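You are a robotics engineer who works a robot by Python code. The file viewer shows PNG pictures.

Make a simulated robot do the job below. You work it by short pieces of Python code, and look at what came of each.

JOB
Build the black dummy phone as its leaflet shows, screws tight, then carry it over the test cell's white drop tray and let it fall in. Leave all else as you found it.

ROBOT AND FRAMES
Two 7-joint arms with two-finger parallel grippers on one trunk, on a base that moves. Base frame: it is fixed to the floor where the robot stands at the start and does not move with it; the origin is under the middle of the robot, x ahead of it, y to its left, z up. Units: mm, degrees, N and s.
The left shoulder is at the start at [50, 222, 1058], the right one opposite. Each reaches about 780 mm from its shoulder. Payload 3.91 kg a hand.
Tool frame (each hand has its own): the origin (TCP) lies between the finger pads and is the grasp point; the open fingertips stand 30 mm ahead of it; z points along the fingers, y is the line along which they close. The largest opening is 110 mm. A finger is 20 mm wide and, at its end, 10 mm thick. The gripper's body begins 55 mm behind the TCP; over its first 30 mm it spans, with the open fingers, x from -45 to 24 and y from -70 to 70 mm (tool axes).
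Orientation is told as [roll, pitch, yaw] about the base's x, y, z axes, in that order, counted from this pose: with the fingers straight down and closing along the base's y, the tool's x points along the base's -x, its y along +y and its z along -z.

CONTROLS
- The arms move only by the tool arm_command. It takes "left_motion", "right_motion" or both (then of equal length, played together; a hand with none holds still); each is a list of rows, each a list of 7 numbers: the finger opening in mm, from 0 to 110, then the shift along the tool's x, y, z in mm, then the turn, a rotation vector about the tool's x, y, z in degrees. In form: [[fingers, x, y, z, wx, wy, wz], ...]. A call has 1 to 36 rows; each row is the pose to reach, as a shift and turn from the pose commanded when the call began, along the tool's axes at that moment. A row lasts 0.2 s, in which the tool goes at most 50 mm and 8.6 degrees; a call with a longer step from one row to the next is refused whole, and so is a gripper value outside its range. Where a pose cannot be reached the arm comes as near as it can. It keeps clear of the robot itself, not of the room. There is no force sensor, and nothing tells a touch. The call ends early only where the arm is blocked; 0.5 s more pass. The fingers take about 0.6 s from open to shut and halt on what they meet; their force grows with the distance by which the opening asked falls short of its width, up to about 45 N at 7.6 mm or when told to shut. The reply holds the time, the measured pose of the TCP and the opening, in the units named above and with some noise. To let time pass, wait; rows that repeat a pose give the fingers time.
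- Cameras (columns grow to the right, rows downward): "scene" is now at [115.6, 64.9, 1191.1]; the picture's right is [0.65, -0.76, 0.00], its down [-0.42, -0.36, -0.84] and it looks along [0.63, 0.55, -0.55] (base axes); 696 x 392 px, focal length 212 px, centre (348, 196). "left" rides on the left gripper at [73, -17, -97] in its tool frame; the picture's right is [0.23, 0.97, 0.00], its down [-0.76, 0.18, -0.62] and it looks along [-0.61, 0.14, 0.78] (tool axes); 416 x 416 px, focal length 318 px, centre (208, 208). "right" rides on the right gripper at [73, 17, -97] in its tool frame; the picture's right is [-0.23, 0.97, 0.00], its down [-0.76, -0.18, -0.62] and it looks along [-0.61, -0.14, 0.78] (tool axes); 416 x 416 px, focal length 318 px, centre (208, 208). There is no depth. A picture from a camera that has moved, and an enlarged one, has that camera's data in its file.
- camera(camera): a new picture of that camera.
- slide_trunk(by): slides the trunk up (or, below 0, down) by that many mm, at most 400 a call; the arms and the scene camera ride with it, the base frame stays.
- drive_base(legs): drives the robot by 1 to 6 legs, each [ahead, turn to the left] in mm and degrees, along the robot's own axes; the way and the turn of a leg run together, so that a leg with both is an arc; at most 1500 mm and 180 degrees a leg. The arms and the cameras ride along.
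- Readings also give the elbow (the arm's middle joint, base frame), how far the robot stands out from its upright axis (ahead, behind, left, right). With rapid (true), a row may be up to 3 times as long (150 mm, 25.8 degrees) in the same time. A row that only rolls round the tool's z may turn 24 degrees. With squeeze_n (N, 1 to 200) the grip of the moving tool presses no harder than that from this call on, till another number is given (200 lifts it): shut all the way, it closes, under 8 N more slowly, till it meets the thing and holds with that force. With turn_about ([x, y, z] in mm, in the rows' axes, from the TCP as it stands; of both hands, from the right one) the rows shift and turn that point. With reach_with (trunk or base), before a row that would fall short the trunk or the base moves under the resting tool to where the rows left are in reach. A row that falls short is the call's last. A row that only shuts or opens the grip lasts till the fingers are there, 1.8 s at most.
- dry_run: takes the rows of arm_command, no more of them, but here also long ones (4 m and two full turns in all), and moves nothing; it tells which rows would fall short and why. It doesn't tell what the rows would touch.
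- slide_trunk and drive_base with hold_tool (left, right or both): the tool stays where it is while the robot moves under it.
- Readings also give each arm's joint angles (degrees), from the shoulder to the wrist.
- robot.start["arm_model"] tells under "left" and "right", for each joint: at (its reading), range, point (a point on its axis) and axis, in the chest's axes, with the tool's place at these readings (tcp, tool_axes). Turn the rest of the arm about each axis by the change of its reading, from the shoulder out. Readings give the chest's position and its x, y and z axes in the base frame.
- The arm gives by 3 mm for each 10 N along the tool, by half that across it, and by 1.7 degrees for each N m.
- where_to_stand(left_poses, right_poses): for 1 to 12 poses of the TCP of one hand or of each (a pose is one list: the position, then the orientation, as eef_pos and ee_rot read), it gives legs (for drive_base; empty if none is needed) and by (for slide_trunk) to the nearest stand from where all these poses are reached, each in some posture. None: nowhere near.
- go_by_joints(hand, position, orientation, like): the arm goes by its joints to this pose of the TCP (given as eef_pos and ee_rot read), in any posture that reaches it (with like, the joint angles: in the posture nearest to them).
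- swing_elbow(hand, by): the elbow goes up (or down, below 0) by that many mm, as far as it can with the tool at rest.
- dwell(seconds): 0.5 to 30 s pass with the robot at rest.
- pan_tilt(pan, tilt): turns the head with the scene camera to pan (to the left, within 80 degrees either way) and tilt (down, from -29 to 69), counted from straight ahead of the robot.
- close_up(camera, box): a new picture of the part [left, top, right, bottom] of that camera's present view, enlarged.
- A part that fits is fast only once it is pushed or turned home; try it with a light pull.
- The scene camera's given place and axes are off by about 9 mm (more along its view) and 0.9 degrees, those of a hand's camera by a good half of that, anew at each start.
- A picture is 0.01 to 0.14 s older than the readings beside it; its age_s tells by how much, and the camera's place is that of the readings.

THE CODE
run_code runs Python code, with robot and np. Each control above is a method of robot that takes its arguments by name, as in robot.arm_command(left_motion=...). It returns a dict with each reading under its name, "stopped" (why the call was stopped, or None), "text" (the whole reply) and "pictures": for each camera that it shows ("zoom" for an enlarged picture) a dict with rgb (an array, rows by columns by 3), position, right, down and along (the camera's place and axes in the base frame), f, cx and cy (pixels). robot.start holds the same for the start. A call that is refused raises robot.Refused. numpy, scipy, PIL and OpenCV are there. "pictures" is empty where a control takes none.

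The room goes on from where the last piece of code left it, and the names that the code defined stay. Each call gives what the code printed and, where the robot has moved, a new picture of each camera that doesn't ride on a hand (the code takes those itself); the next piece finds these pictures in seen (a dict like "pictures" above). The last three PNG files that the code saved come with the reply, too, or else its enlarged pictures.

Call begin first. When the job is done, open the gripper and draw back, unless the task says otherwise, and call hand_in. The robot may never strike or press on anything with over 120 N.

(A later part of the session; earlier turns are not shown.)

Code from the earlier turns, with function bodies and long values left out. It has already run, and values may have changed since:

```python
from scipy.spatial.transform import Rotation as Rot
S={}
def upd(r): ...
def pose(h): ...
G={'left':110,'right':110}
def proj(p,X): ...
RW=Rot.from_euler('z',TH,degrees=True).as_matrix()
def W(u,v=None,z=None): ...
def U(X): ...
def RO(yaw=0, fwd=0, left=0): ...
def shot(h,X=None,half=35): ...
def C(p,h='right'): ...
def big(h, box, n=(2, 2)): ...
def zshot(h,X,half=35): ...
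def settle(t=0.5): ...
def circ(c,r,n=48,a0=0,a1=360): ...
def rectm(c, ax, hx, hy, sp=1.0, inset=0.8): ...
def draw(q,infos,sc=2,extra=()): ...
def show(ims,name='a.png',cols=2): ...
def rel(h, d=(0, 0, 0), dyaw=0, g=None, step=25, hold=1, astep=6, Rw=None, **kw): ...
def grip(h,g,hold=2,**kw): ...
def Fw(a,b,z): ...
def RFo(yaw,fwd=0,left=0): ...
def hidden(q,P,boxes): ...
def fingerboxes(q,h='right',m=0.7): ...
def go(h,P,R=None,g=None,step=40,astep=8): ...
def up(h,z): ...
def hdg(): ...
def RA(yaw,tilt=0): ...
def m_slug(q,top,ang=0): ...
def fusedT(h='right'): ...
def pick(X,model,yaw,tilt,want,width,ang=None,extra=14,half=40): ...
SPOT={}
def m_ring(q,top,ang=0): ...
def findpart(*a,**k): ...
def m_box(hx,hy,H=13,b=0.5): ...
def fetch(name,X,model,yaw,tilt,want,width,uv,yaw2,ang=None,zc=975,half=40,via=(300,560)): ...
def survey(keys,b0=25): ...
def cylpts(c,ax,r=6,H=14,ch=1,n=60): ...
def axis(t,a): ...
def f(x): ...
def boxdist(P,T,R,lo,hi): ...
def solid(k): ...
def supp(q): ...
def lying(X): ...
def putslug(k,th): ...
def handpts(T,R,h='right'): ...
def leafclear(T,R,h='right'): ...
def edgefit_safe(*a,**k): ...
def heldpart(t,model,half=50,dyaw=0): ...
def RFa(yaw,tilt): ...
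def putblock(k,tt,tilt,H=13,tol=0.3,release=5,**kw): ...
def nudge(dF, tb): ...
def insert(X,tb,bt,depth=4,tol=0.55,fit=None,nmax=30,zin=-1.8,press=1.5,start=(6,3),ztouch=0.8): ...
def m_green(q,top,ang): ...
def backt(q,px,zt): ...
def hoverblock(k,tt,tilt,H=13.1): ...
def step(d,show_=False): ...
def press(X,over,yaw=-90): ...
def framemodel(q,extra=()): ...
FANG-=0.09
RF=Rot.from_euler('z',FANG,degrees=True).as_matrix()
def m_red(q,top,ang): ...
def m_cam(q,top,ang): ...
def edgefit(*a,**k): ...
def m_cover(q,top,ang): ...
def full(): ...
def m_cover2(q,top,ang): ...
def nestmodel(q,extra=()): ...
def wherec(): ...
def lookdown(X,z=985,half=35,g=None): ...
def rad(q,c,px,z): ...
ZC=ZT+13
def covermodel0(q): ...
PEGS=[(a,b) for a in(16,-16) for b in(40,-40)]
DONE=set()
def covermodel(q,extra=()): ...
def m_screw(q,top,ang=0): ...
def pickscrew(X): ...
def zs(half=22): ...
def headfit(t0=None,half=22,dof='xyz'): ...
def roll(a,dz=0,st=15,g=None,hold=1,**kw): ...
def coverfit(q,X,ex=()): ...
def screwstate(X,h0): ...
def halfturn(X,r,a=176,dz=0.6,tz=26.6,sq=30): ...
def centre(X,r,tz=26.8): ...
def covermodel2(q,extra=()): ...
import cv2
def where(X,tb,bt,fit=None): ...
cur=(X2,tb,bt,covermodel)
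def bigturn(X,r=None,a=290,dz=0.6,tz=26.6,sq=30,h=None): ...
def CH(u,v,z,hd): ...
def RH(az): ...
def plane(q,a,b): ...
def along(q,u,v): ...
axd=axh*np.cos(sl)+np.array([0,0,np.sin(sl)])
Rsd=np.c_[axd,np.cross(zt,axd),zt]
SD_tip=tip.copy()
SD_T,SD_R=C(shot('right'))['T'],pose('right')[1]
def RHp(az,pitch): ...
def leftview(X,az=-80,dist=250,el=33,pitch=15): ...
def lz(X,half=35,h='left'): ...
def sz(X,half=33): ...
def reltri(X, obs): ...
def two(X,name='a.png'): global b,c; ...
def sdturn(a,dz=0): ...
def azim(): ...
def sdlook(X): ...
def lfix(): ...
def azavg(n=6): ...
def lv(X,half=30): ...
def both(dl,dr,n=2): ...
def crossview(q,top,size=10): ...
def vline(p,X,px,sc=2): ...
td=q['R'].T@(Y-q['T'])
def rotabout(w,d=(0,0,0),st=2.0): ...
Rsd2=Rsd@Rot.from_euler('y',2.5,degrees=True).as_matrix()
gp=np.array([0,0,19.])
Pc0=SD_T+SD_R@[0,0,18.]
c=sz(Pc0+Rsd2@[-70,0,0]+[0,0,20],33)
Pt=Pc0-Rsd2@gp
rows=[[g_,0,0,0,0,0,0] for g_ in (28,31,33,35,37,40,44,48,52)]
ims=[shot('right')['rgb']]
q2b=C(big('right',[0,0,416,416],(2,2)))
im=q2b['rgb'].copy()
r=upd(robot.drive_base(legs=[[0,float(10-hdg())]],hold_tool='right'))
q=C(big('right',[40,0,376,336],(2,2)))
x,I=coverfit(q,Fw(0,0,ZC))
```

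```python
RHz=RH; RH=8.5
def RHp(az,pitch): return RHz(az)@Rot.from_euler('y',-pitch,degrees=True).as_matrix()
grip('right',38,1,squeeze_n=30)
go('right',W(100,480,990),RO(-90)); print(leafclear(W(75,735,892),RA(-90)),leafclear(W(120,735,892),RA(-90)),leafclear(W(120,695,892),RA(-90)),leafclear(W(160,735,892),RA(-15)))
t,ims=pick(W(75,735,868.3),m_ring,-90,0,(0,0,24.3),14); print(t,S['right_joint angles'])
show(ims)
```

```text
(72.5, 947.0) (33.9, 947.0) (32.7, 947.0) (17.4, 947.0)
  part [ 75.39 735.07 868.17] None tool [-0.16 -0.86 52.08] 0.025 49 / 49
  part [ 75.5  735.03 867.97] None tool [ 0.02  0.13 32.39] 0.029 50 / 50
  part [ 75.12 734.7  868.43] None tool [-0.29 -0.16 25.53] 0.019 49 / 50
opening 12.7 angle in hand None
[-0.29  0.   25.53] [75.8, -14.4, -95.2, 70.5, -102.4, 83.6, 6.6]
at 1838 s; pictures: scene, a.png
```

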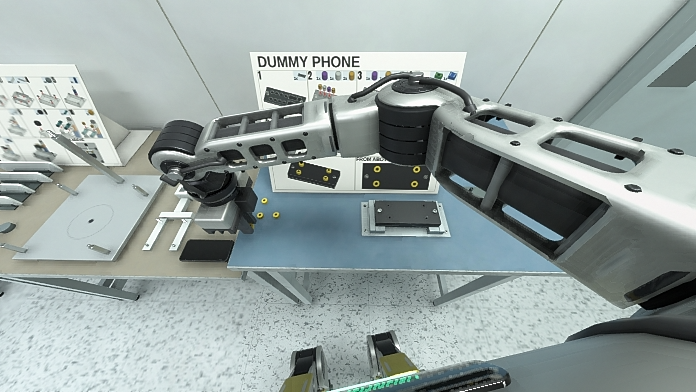

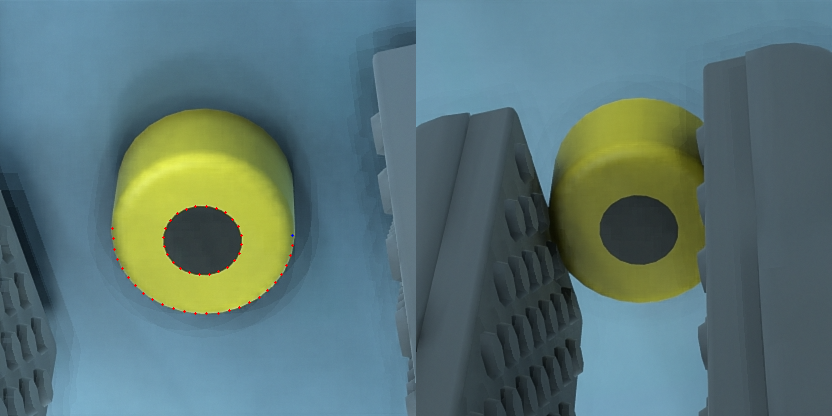

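```python
def covermodel(q,extra=()):
    P1,N1=rectm(Fw(0,0,ZC-0.1),FANG,29,70,1.0,2); d=q['position']-P1; k=(d*N1).sum(1)/d[:,2]<0.02; Ps=[P1[k]];Ns=[N1[k]]; pl=[np.zeros(k.sum())]; B=fingerboxes(q)+list(extra); B2=[]
    for b in(61.08,-61.08): B2.append((Fw(0,b,ZC+2),RF,(5,5,2.5)))
    for a,b in PEGS:
        if (a,b) in DONE: B2.append((Fw(a,b,ZC+4),RF,(7.3,7.3,4.8)))
    k=~hidden(q,Ps[0],B2); Ps[0],Ns[0],pl[0]=Ps[0][k],Ns[0][k],pl[0][k]
    for b in(61.08,-61.08):
        P,N=circ(Fw(0,b,ZC+4.1),3.62,24); Ps.append(P);Ns.append(N); pl.append(np.zeros(24))
        P,N=circ(Fw(0,b,ZC+4.1),2.87,16); Ps.append(P);Ns.append(N); pl.append(np.zeros(16))
    for a,b in PEGS:
        if (a,b) in DONE:
            P,N=circ(Fw(a,b,ZC+RH),2.97,24); Ps.append(P);Ns.append(N); pl.append(np.ones(24)); continue
        P,N=circ(Fw(a,b,ZC+4),1.2,14); Ps.append(P);Ns.append(N); pl.append(-np.ones(14))
    P,N,pl=np.concatenate(Ps),np.concatenate(Ns),np.concatenate(pl); a=proj(q,P); H,Wd=q['rgb'].shape[:2]
    k=~hidden(q,P,B)&(a[:,0]>8)&(a[:,1]>8)&(a[:,0]<Wd-8)&(a[:,1]<H-8); return P[k],N[k],pl[k]
def ringto(t,ab,yaw=-90):
    global cur
    up('right',975); T,R=pose('right')
    Xp=Fw(ab[0],ab[1],ZC+4); R=RFo(yaw); go('right',W(100,560,985),R); go('right',Xp+[0,0,45]-R@(t+[0,0,RH]),R); go('right',Xp+[0,0,10]-R@(t+[0,0,RH]),R,step=15)
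    T,R=pose('right'); q=C(zshot('right',T+R@t-[0,0,4],30)); top=q['T']+q['R']@t; P,N=m_ring(q,top); k=~hidden(q,P,fingerboxes(q,m=0.3))
    x,I2=edgefit(q,P[k],N[k],dof='xy',coarse=1.2); t=q['R'].T@(top+x[:3]-q['T']); print('held',t,I2['rms'],I2['n'],I2['of']); im2=draw(q,[I2],1.5)
    cur=(Xp,t+[0,0,RH],[(t+[0,0,RH/2],(7.5,7.5,RH/2+0.5))],covermodel)
    e,q,I=where(*cur); print(e,I['rms'],I['n'],I['of'],I['x']); return t,e,[draw(q,[I],1),im2]
t,e,ims=ringto(t,(-16,-40)); show(ims)
```

```text
held [-0.4  -0.07 25.53] 0.031 34 34
[ 1.44  0.19 10.45] 0.017 152 153 [-1.7  -0.47 -0.08 -0.1 ]
at 1845 s; pictures: scene, a.png
```

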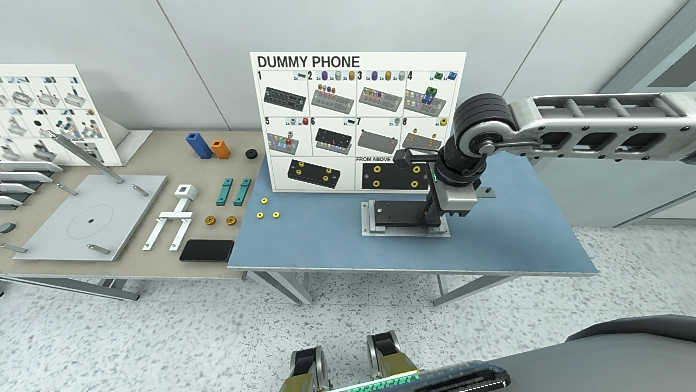

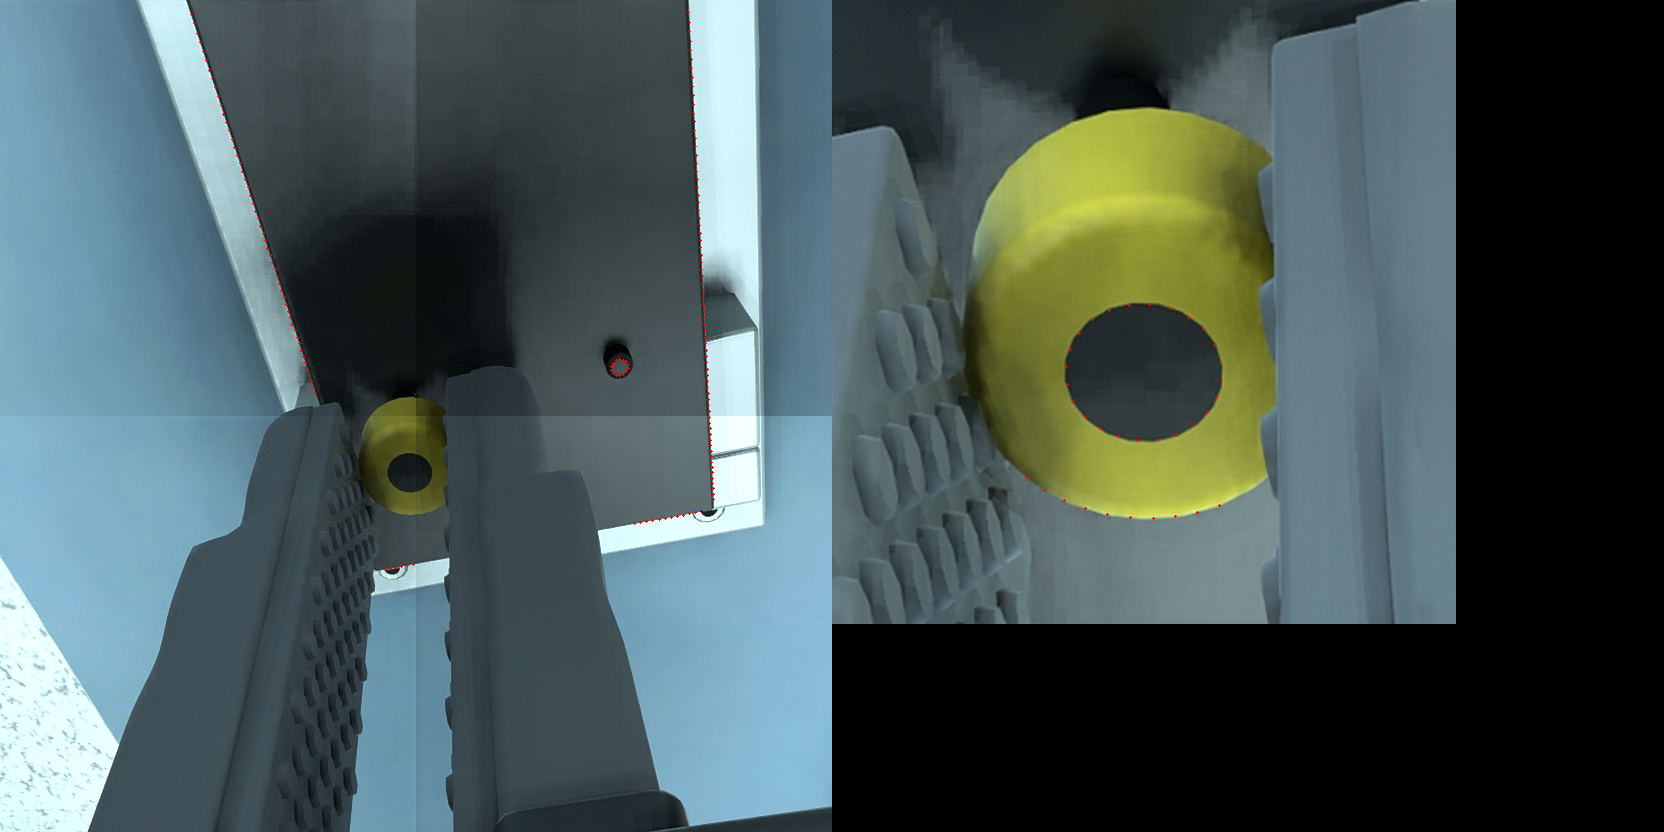

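```python
res=insert(cur[0],cur[1],cur[2],depth=4,fit=covermodel,start=(5,2.5),tol=0.5)
e,q,I=res; print(e)
T,R=pose('right'); show([draw(q,[I],0.8),cv2.resize(zshot('right',T+R@t-[0,0,4],30)['rgb'],(666,666))])
```

```text
e [ 1.44  0.19 10.45] lag 0
  e [-0.54  0.04  5.25] lag 0
  e [-0.52  0.06  2.24] lag 0
  e [0.44 0.09 1.19] lag 0
  e [1.42 0.1  0.12] lag 0
  e [0.72 0.11 1.62] lag 0
  e [-0.31  0.13  1.65] lag 0
  e [-0.17 -0.33  1.22] lag 0.6
  e [-0.08 -0.26 -0.28] lag 0.2
  e [-0.11 -0.21 -1.29] lag 0.2
  e [-0.14 -0.21 -2.36] lag 0.2
  e [-0.16 -0.16 -4.38] lag 0
[-0.16 -0.16 -4.38]
at 1856 s; pictures: scene, a.png
```

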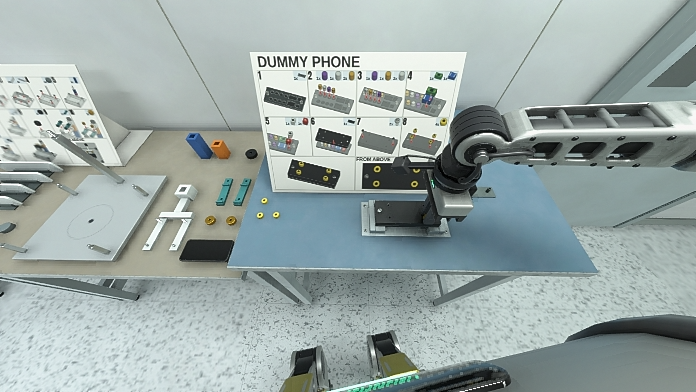

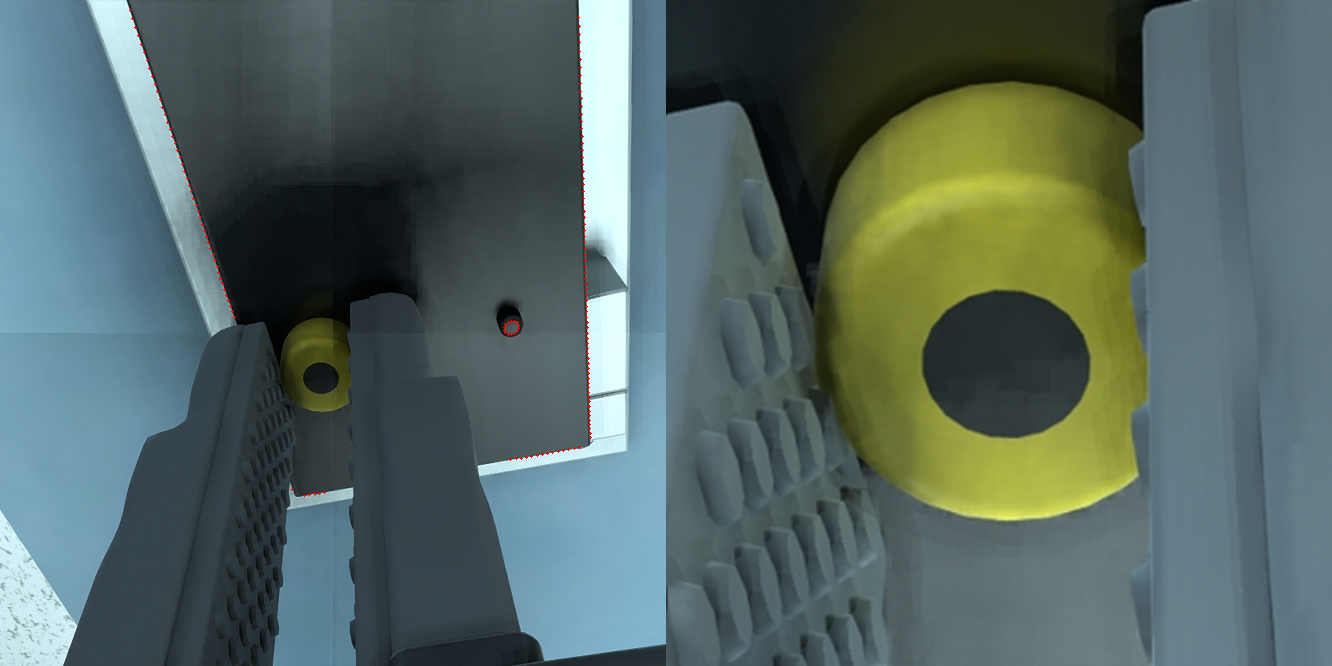

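```python
def ringheld(t):
    T,R=pose('right'); q=C(zshot('right',T+R@t-[0,0,4],30)); top=q['T']+q['R']@t; P,N=m_ring(q,top); k=~hidden(q,P,fingerboxes(q,m=0.3))
    x,I2=edgefit(q,P[k],N[k],dof='xy',coarse=1.2); return q['R'].T@(top+x[:3]-q['T']),q,I2
for k in range(4):
    e,q,I=step([0,0,-1.3]); print(ringheld(t)[0])
```

```text
[ 0.   0.  -1.3] -> [-0.12 -0.16 -4.57] 0.013 150 yaw -89.8
[-0.4  -0.06 25.53]
[ 0.   0.  -1.3] -> [-0.12 -0.17 -4.59] 0.015 150 yaw -89.81
[-0.4  -0.07 25.53]
[ 0.   0.  -1.3] -> [-0.13 -0.15 -4.59] 0.014 150 yaw -89.81
[-0.41 -0.07 25.53]
[ 0.   0.  -1.3] -> [-0.11 -0.18 -4.62] 0.017 150 yaw -89.8
[-0.4  -0.07 25.53]
at 1860 s; pictures: scene, 4876_zoom.png, 4877_zoom.png, 4879_zoom.png
```

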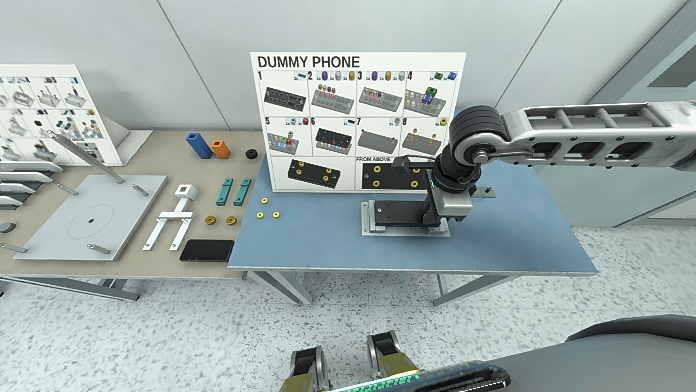

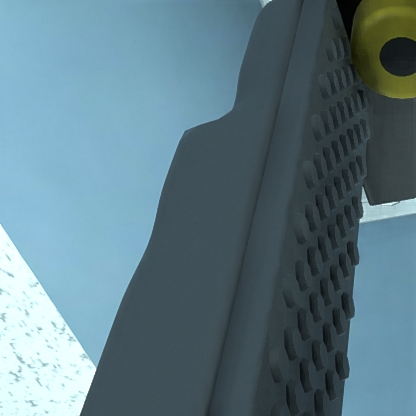

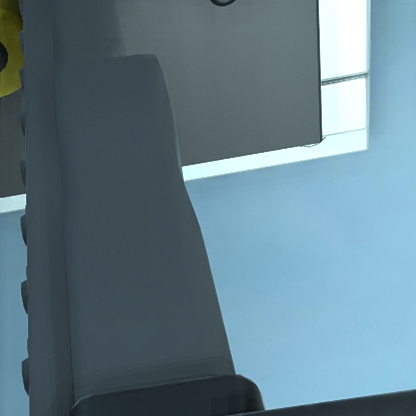

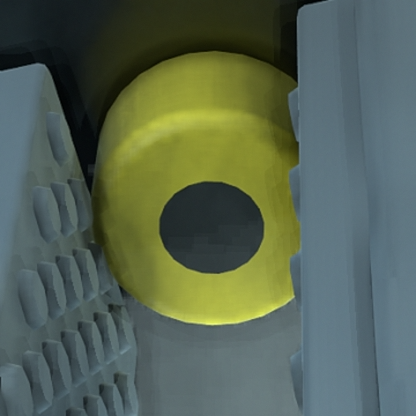

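```python
T0=fusedT()
e,q,I=step([0,0,4.5]); print(fusedT()-T0,I['x'])
e,q,I=step([0,0,1.2]); print(fusedT()-T0,I['x'])
e,q,I=step([0,0,1.0]); print(fusedT()-T0,I['x'])
show([draw(q,[I],0.8)],cols=1)
```

```text
[0.  0.  4.5] -> [-0.12 -0.13 -4.52] 0.011 150 yaw -89.84
[0.03 0.02 0.23] [-1.69 -0.47  0.04 -0.06]
[0.  0.  1.2] -> [-0.12 -0.13 -4.52] 0.011 150 yaw -89.83
[0.03 0.02 0.23] [-1.69 -0.47  0.04 -0.06]
[0. 0. 1.] -> [-0.1  -0.11 -4.41] 0.008 149 yaw -89.91
[0.61 0.1  0.99] [-1.12 -0.33  0.69  0.03]
at 1864 s; pictures: scene, a.png
```

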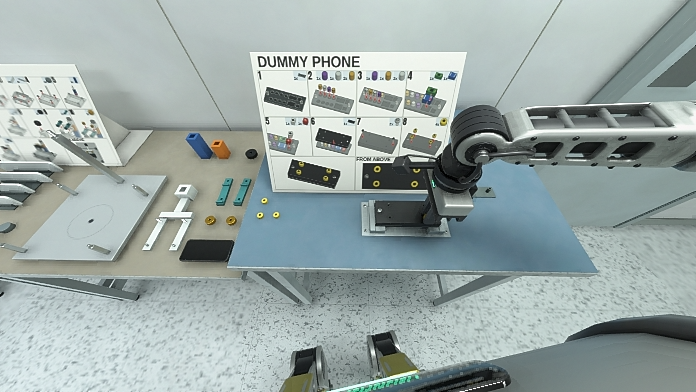

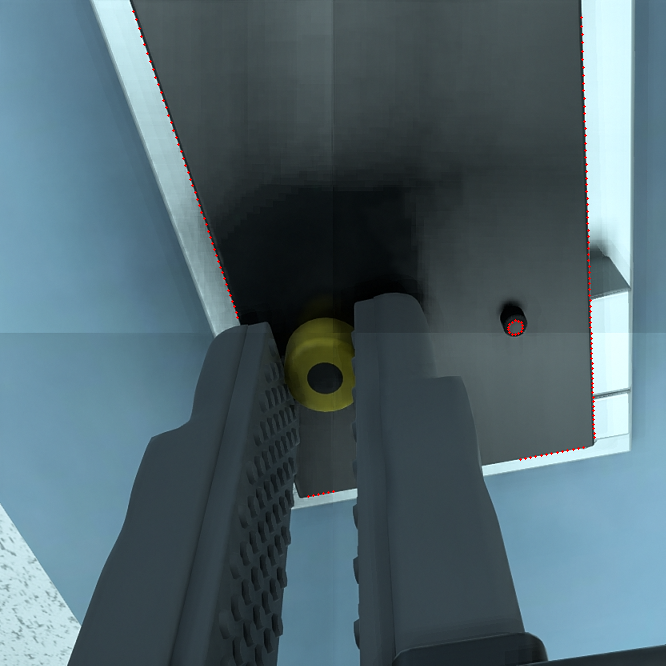

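```python
e,q,I=step([0,0,1.0]); print(fusedT()-T0,I['x']); im1=draw(q,[I],0.8)
e,q,I=step([0,0,-3.2]); print(fusedT()-T0,I['x'])
show([im1,draw(q,[I],0.8)])
```

```text
[0. 0. 1.] -> [-0.14  0.37 -4.06] 0.029 146 yaw -90.02
[ 0.49 -0.51  2.27] [-1.   -1.46  1.62  0.09]
[ 0.   0.  -3.2] -> [-0.13 -0.16 -4.62] 0.015 149 yaw -89.88
[ 1.09  0.03 -0.35] [-0.54 -0.39 -0.45  0.  ]
at 1866 s; pictures: scene, a.png
```

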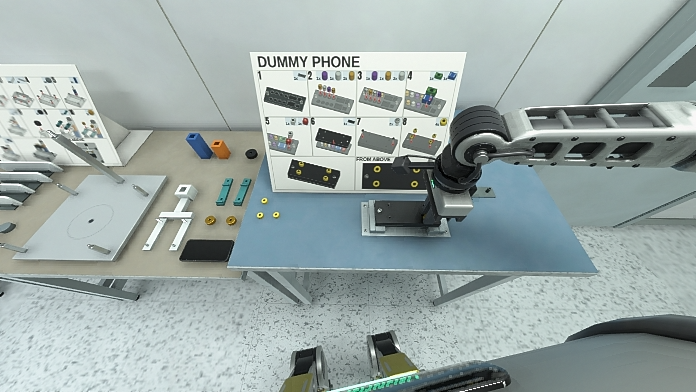

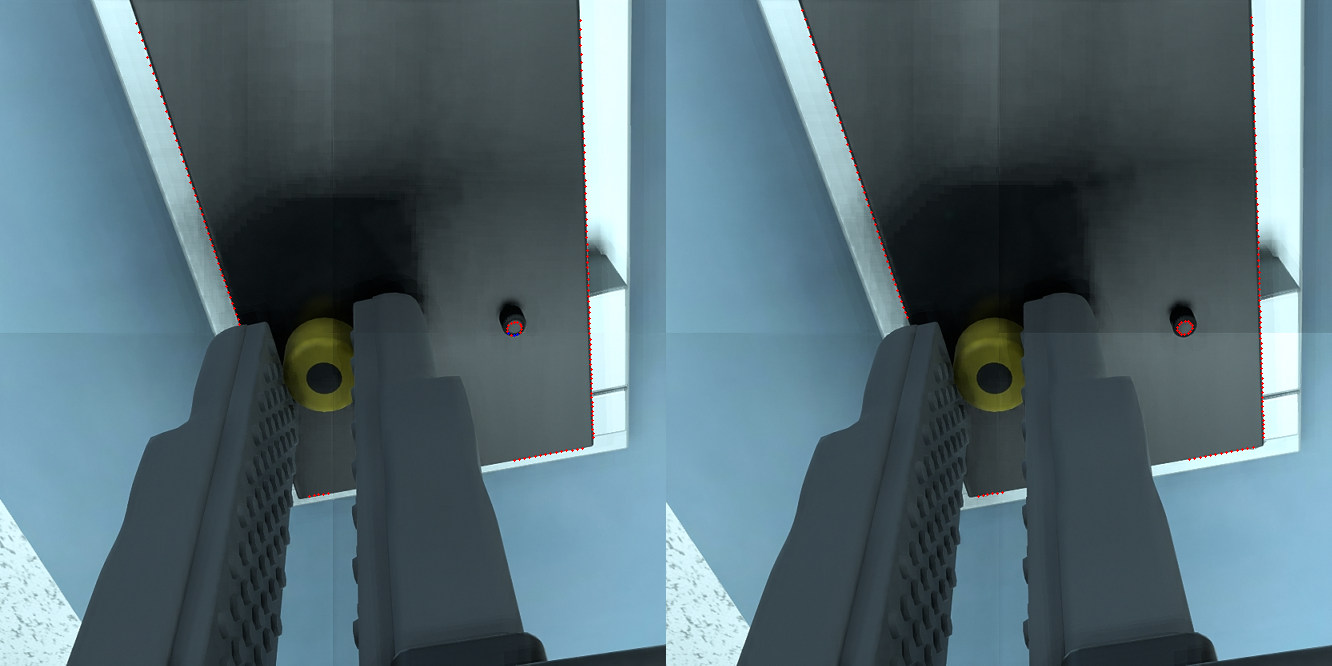

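```python
grip('right',22,2); rel('right',[0,0,15],step=5); DONE.add((-16,-40)); RH=8.0
up('right',985); go('right',W(100,560,990),RO(-90),g=38)
t,ims0=pick(W(120,695,868.0),m_ring,-90,0,(0,0,24.5),14)
t,e,ims=ringto(t,(16,-40)); show(ims)
```

```text
part [118.72 695.7  868.28] None tool [ 1.6   1.35 52.98] 0.019 50 / 50
  part [120.31 695.45 868.19] None tool [ 0.86 -1.16 34.65] 0.021 49 / 49
  part [120.44 696.71 868.46] None tool [-1.17 -0.41 24.55] 0.022 50 / 50
opening 13.1 angle in hand None
held [-1.23 -0.02 24.55] 0.033 35 35
[ 3.52  0.12 12.45] 0.033 85 85 [-1.41 -2.02 -1.78 -0.15]
at 1887 s; pictures: scene, a.png
```

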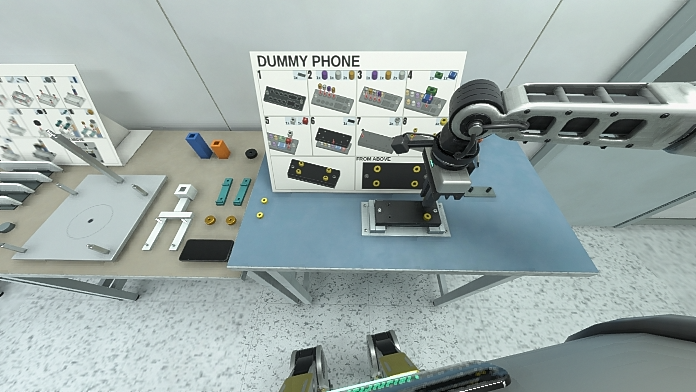

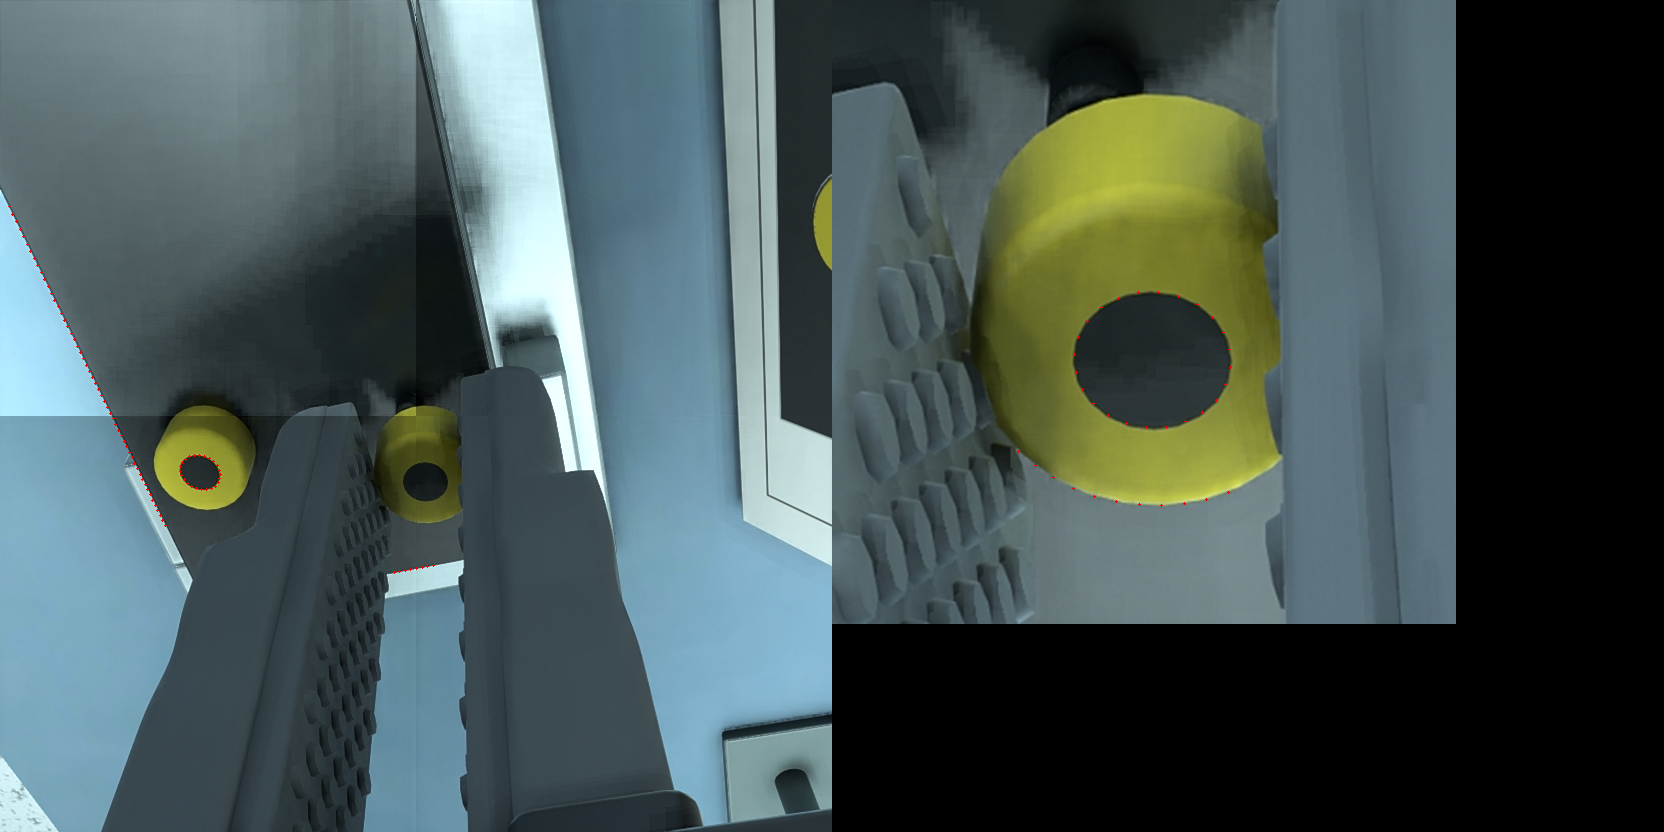

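```python
rel('right',RF@[-2,0,0],dyaw=15,step=5); settle(); e,q,I=where(*cur); print(e,I['rms'],I['n'],I['of'],I['x'])
show([draw(q,[I],1)],cols=1)
```

```text
[ 1.33 -0.05 11.15] 0.014 151 151 [-1.92 -1.24  0.05  0.03]
at 1889 s; pictures: scene, a.png
```

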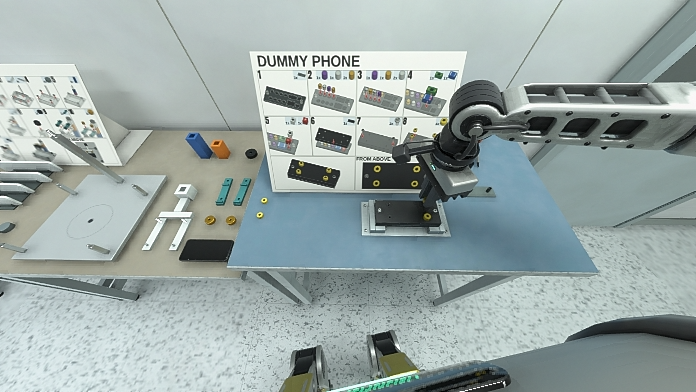

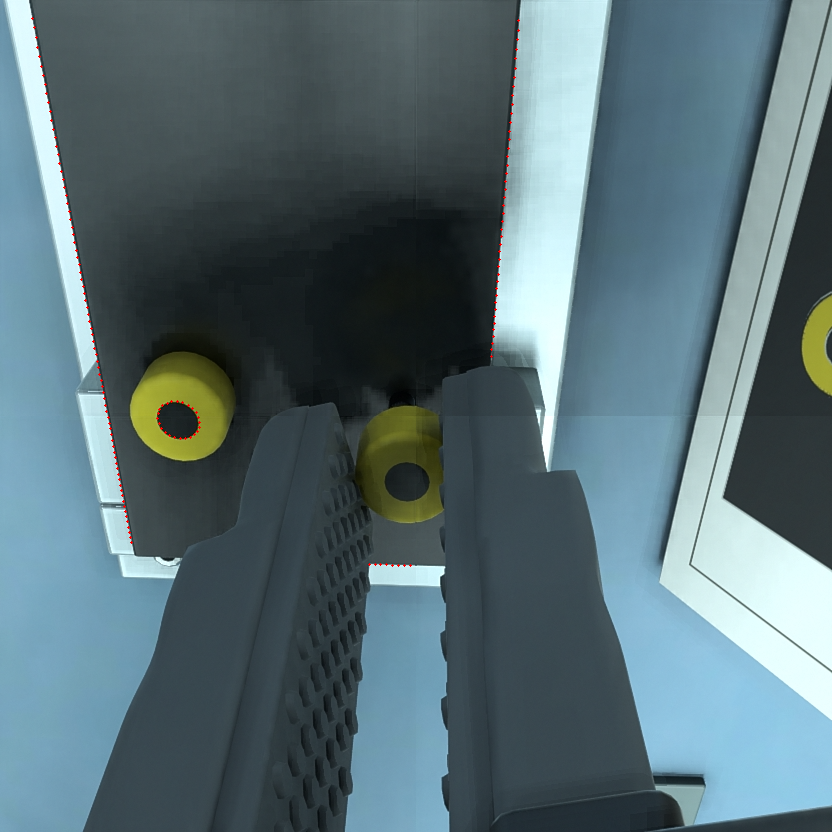

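```python
def seatring(t):
    e,q,I=insert(cur[0],cur[1],cur[2],depth=3.6,fit=covermodel,start=(5,2.5),tol=0.5)
    assert e is not None and e[2]<-2.5
    lag=0
    for k in range(7):
        z0=e[2]; e,q,I=step([0,0,-1.3]); lag+=1.3+(e[2]-z0)
        if lag>4.3: break
    print('held',ringheld(t)[0],'lag',lag); T0=fusedT(); e0=e.copy()
    e,q,I=step([0,0,lag]); up_=lag
    for k in range(4):
        d=fusedT()-T0; print('   rose',d[2],'gap',e[2]-e0[2])
        if d[2]>1.4: break
        e,q,I=step([0,0,1.0]); up_+=1
    im=draw(q,[I],0.8); fast=e[2]-e0[2]<0.5*d[2]
    e,q,I=step([0,0,-(up_-lag)-1.0]); print('fast',fast,fusedT()-T0); return fast,[im,draw(q,[I],0.8)]
fast,ims=seatring(t); show(ims)
```

```text
e [ 1.33 -0.05 11.15] lag 0
  e [0.13 0.94 6.01] lag 0
  e [-0.77  0.03  2.48] lag 0
  e [0.2  0.02 1.41] lag 0
  e [0.17 0.05 0.38] lag 0.0
  e [ 0.15 -0.52 -1.04] lag 0
  e [ 0.14 -0.41 -2.53] lag 0
  e [ 0.09 -0.4  -3.6 ] lag 0.4
[ 0.   0.  -1.3] -> [ 0.03 -0.05 -3.98] 0.017 136 yaw -74.8
[ 0.   0.  -1.3] -> [ 0.04 -0.06 -4.03] 0.017 138 yaw -74.81
[ 0.   0.  -1.3] -> [ 0.04 -0.06 -4.06] 0.016 137 yaw -74.82
[ 0.   0.  -1.3] -> [ 0.04 -0.09 -4.09] 0.018 139 yaw -74.84
held [-1.22 -0.02 24.55] lag 4.715998943919158
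[0.   0.   4.72] -> [ 0.02 -0.05 -3.92] 0.017 136 yaw -74.79
   rose 0.20503200307462066 gap 0.16831887750595342
[0. 0. 1.] -> [ 0.04 -0.02 -3.89] 0.013 145 yaw -74.77
   rose 0.1734308198376766 gap 0.19518411707178984
[0. 0. 1.] -> [-0.03  0.08 -3.58] 0.014 134 yaw -74.78
   rose 0.8629143831556121 gap 0.5067859128511145
[0. 0. 1.] -> [-0.02 -0.05 -3.77] 0.022 145 yaw -74.79
   rose 1.5136292247163965 gap 0.31532218032862147
[ 0.  0. -4.] -> [ 0.01 -0.07 -3.98] 0.016 141 yaw -74.82
fast True [ 1.2  -0.92 -0.28]
at 1906 s; pictures: scene, a.png
```

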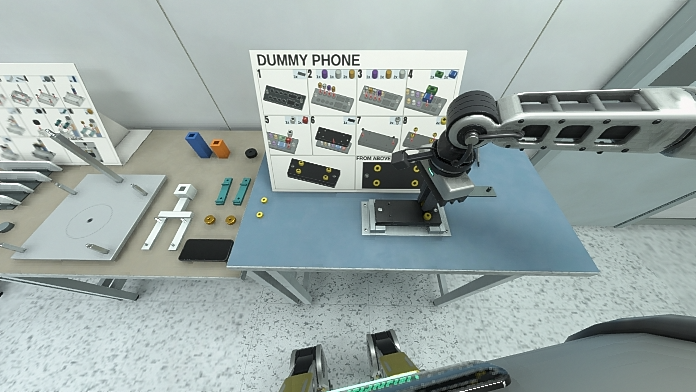

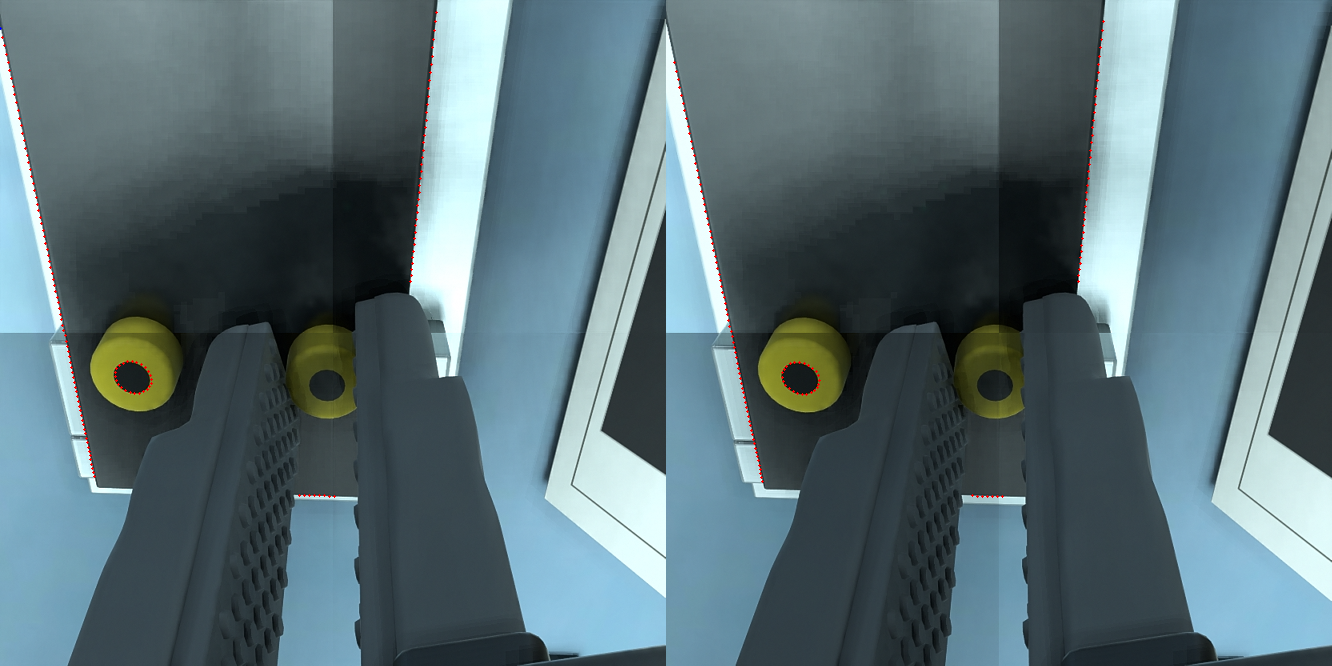

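```python
grip('right',21,2); rel('right',[0,0,15],step=5); DONE.add((16,-40))
up('right',985); go('right',W(100,560,990),RO(-90),g=38)
t,ims0=pick(W(120,735,868.0),m_ring,-90,0,(0,0,24.5),14)
t,e,ims=ringto(t,(16,40),-78); show(ims)
```

```text
part [118.12 734.08 868.3 ] None tool [-1.23 -1.   53.07] 0.023 50 / 50
  part [119.18 733.56 868.34] None tool [-0.92 -0.2  32.68] 0.027 50 / 50
  part [119.15 734.58 867.98] None tool [ 0.99  0.06 24.48] 0.026 50 / 50
opening 12.7 angle in hand None
held [ 0.99  0.06 24.48] 0.025 35 35
[2.05 0.17 8.68] 0.021 132 134 [-0.88 -0.91 -1.15  0.08]
at 1927 s; pictures: scene, a.png
```

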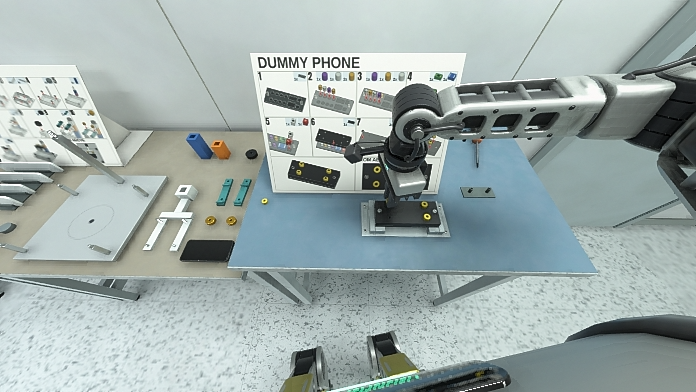

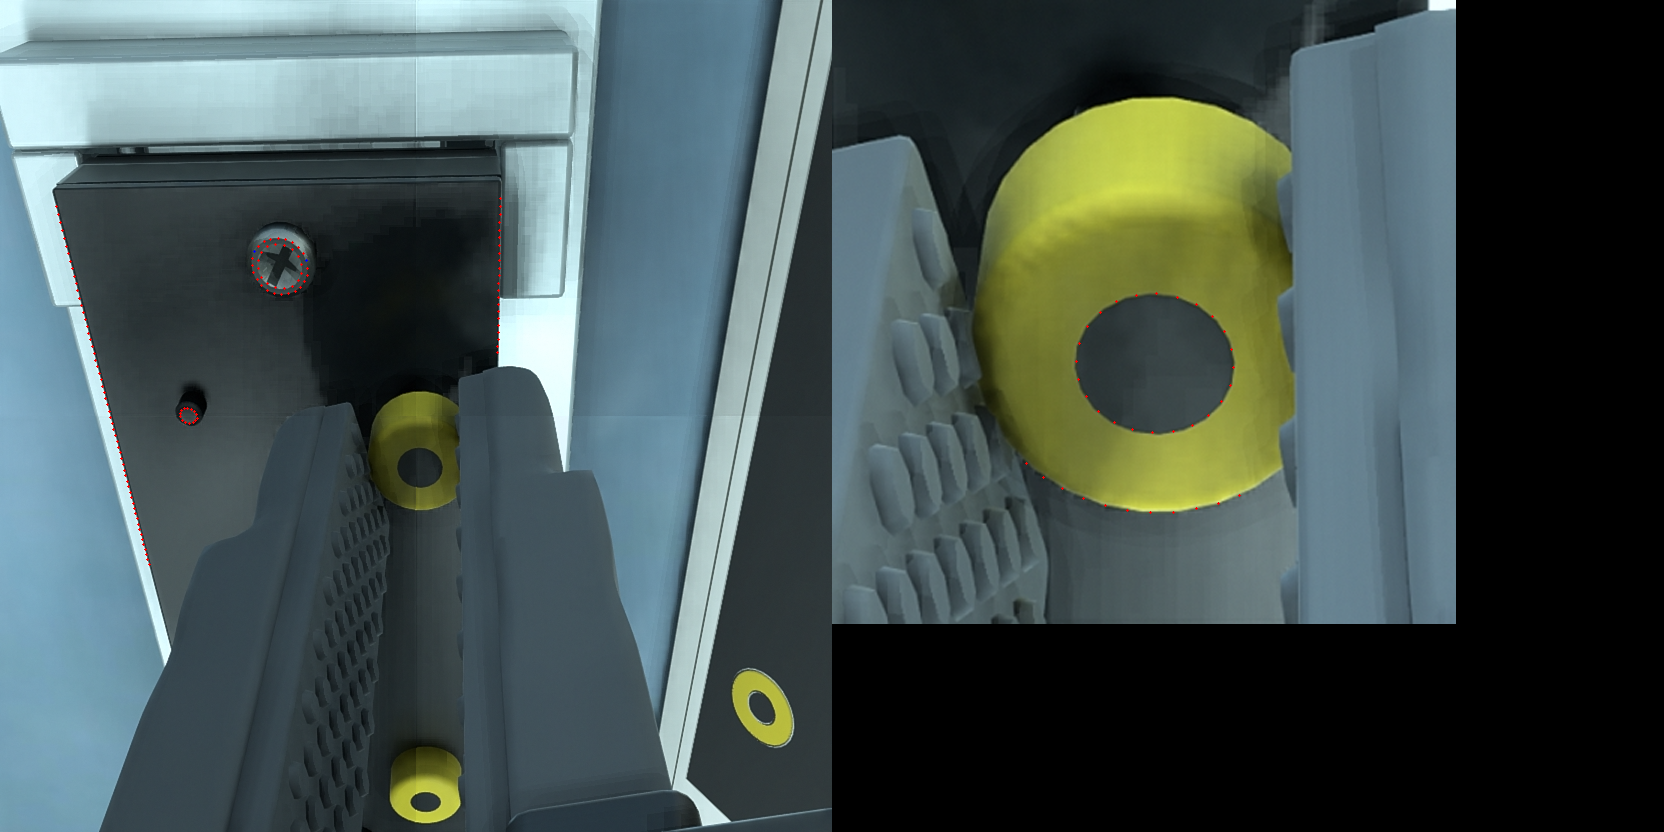

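```python
fast,ims=seatring(t); show(ims)
```

```text
e [2.05 0.17 8.68] lag 0
  e [-0.65  0.27  5.89] lag 0
  e [ 0.35 -0.74  2.27] lag 0
  e [0.38 0.29 0.34] lag 0
  e [0.41 0.31 0.41] lag 1.1
  e [ 0.38  0.33 -0.57] lag 1.2
  e [ 0.3   0.34 -1.7 ] lag 1.1
  e [-0.39 -0.29 -2.64] lag 1.2
  e [-0.29 -0.19 -3.39] lag 2.0
[ 0.   0.  -1.3] -> [ 0.11  0.35 -3.24] 0.023 125 yaw -78.02
[ 0.   0.  -1.3] -> [ 0.12  0.35 -3.31] 0.018 123 yaw -78.01
[ 0.   0.  -1.3] -> [ 0.13  0.35 -3.37] 0.018 125 yaw -78.03
[ 0.   0.  -1.3] -> [ 0.13  0.36 -3.34] 0.017 124 yaw -78.05
held [ 0.99  0.06 24.48] lag 5.24834549874488
[0.   0.   5.25] -> [ 0.1   0.34 -3.11] 0.026 123 yaw -78.14
   rose 0.08373442791094021 gap 0.2355491836949568
[0. 0. 1.] -> [ 0.04  0.36 -2.76] 0.029 123 yaw -78.13
   rose 1.2617369779728733 gap 0.585175815614889
[0. 0. 1.] -> [-0.03  0.31 -2.96] 0.03 115 yaw -78.29
   rose 1.6879596547314577 gap 0.3838716741245207
[ 0.  0. -3.] -> [-0.6  -0.72 -4.84] 0.012 100 yaw -78.03
fast True [-0.05 -0.74 -0.85]
at 1945 s; pictures: scene, a.png
```

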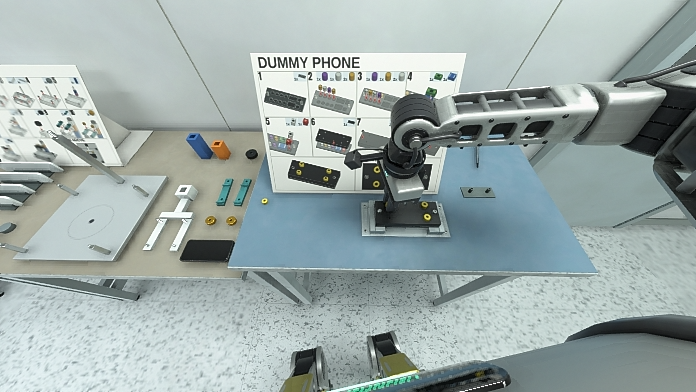

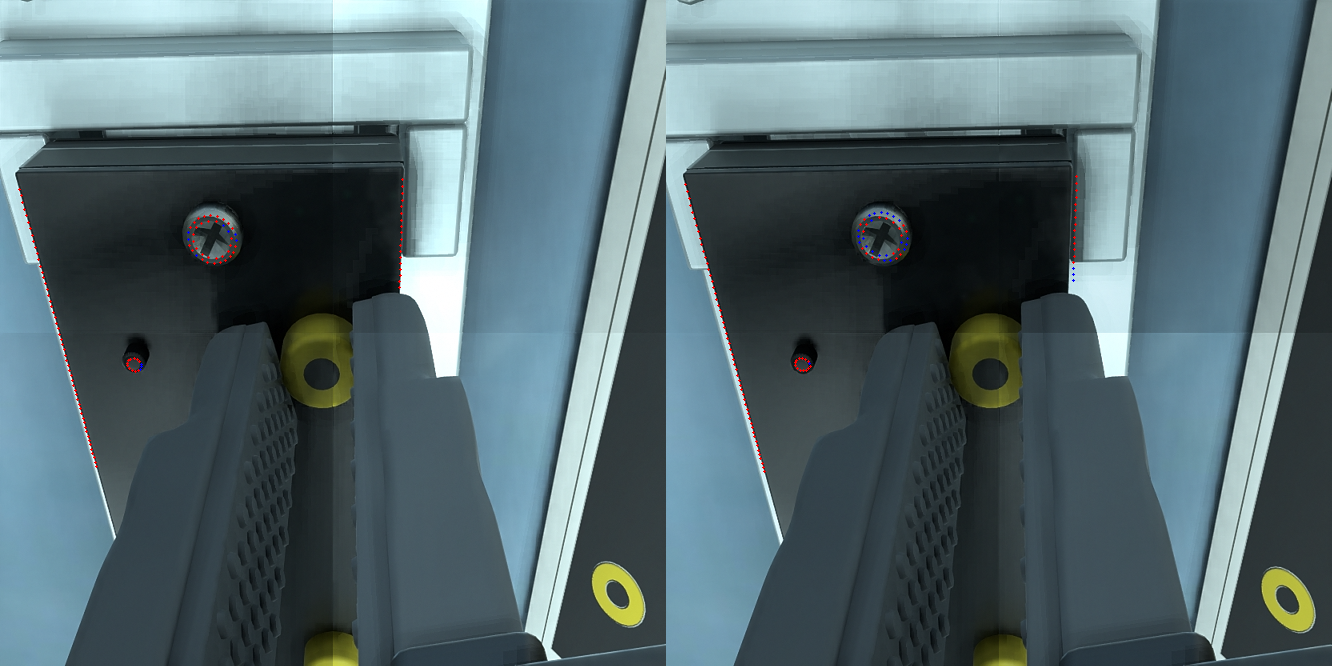

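```python
grip('right',21,2); rel('right',[0,0,15],step=5); DONE.add((16,40))
up('right',985); go('right',W(100,600,995),RO(-30),g=38); print(leafclear(W(160,735,892),RA(-15)),leafclear(W(160,735,972),RA(-15)))
t,ims0=pick(W(160,735,868.0),m_ring,-15,0,(0,0,24.5),14)
rel('right',RW@[-50,0,30],step=20)
t,e,ims=ringto(t,(-16,40),-85); show(ims)
```

```text
(17.4, 947.0) (57.8, 1027.0)
  part [160.16 733.51 867.7 ] None tool [ 0.96 -2.52 50.56] 0.024 49 / 49
  part [159.54 733.21 867.94] None tool [ 0.32  0.79 33.53] 0.026 50 / 50
  part [160.22 732.47 868.09] None tool [ 0.51  0.26 24.45] 0.024 50 / 50
opening 13.1 angle in hand None
held [ 0.72 -0.01 24.46] 0.039 35 35
[ 1.55  1.26 10.18] 0.021 227 228 [-1.58 -1.01 -0.4  -0.14]
at 1967 s; pictures: scene, a.png
```

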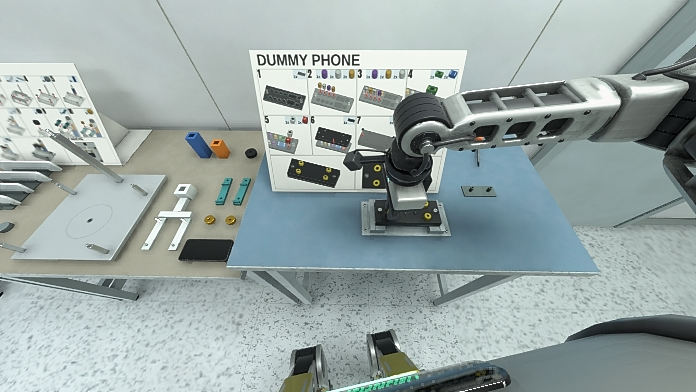

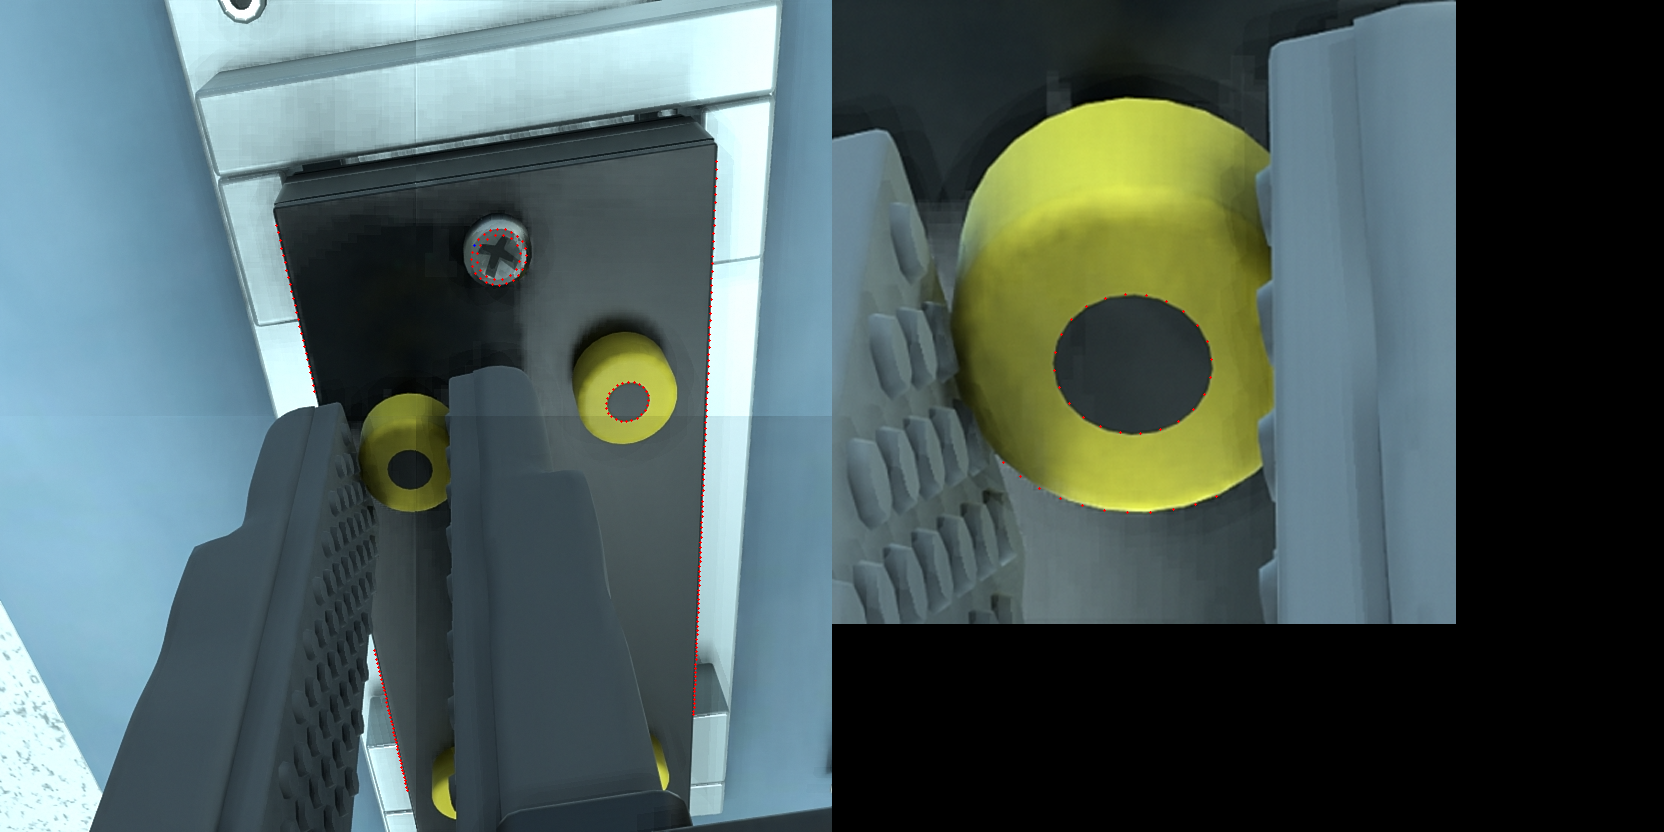

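```python
fast,ims=seatring(t); show(ims)
```

```text
e [ 1.55  1.26 10.18] lag 0
  e [0.13 0.02 5.51] lag 0
  e [0.19 0.04 2.88] lag 0
  e [0.13 0.08 1.84] lag 0
  e [0.09 0.11 0.82] lag 0.0
  e [ 0.09  0.72 -0.64] lag 0
  e [-0.46  1.83  0.22] lag 1.9
  wiggle [ 0. -1.  0.]
  e [ 0.03 -0.18 -1.67] lag 0.0
  e [-0.35 -0.34 -2.42] lag 0.3
  e [-0.01  0.32 -3.35] lag 0.9
[ 0.   0.  -1.3] -> [-0.03  0.33 -3.39] 0.013 204 yaw -84.83
[ 0.   0.  -1.3] -> [-0.03  0.35 -3.38] 0.013 204 yaw -84.82
[ 0.   0.  -1.3] -> [-0.03  0.36 -3.43] 0.015 204 yaw -84.81
[ 0.   0.  -1.3] -> [-0.03  0.37 -3.44] 0.014 204 yaw -84.8
held [ 0.72 -0.01 24.46] lag 5.103827356146053
[0.  0.  5.1] -> [ 0.    0.34 -3.32] 0.013 203 yaw -84.78
   rose 0.38270605530397006 gap 0.1224676370944735
[0. 0. 1.] -> [-0.01  0.34 -3.29] 0.021 203 yaw -84.84
   rose 0.48345990061284283 gap 0.15646015664447077
[0. 0. 1.] -> [-0.02  0.37 -3.28] 0.034 204 yaw -84.84
   rose 0.2137018858314832 gap 0.1582958549953446
[0. 0. 1.] -> [-0.02  0.4  -3.26] 0.05 209 yaw -84.83
   rose 0.4589724740701513 gap 0.17880572760418545
[0. 0. 1.] -> [-0.32 -1.08 -4.76] 0.013 88 yaw -85.1
[ 0.  0. -5.] -> [-0.5   1.5  -1.47] 0.034 186 yaw -84.82
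fast True [-0.33 -0.96  0.45]
at 1987 s; pictures: scene, a.png
```

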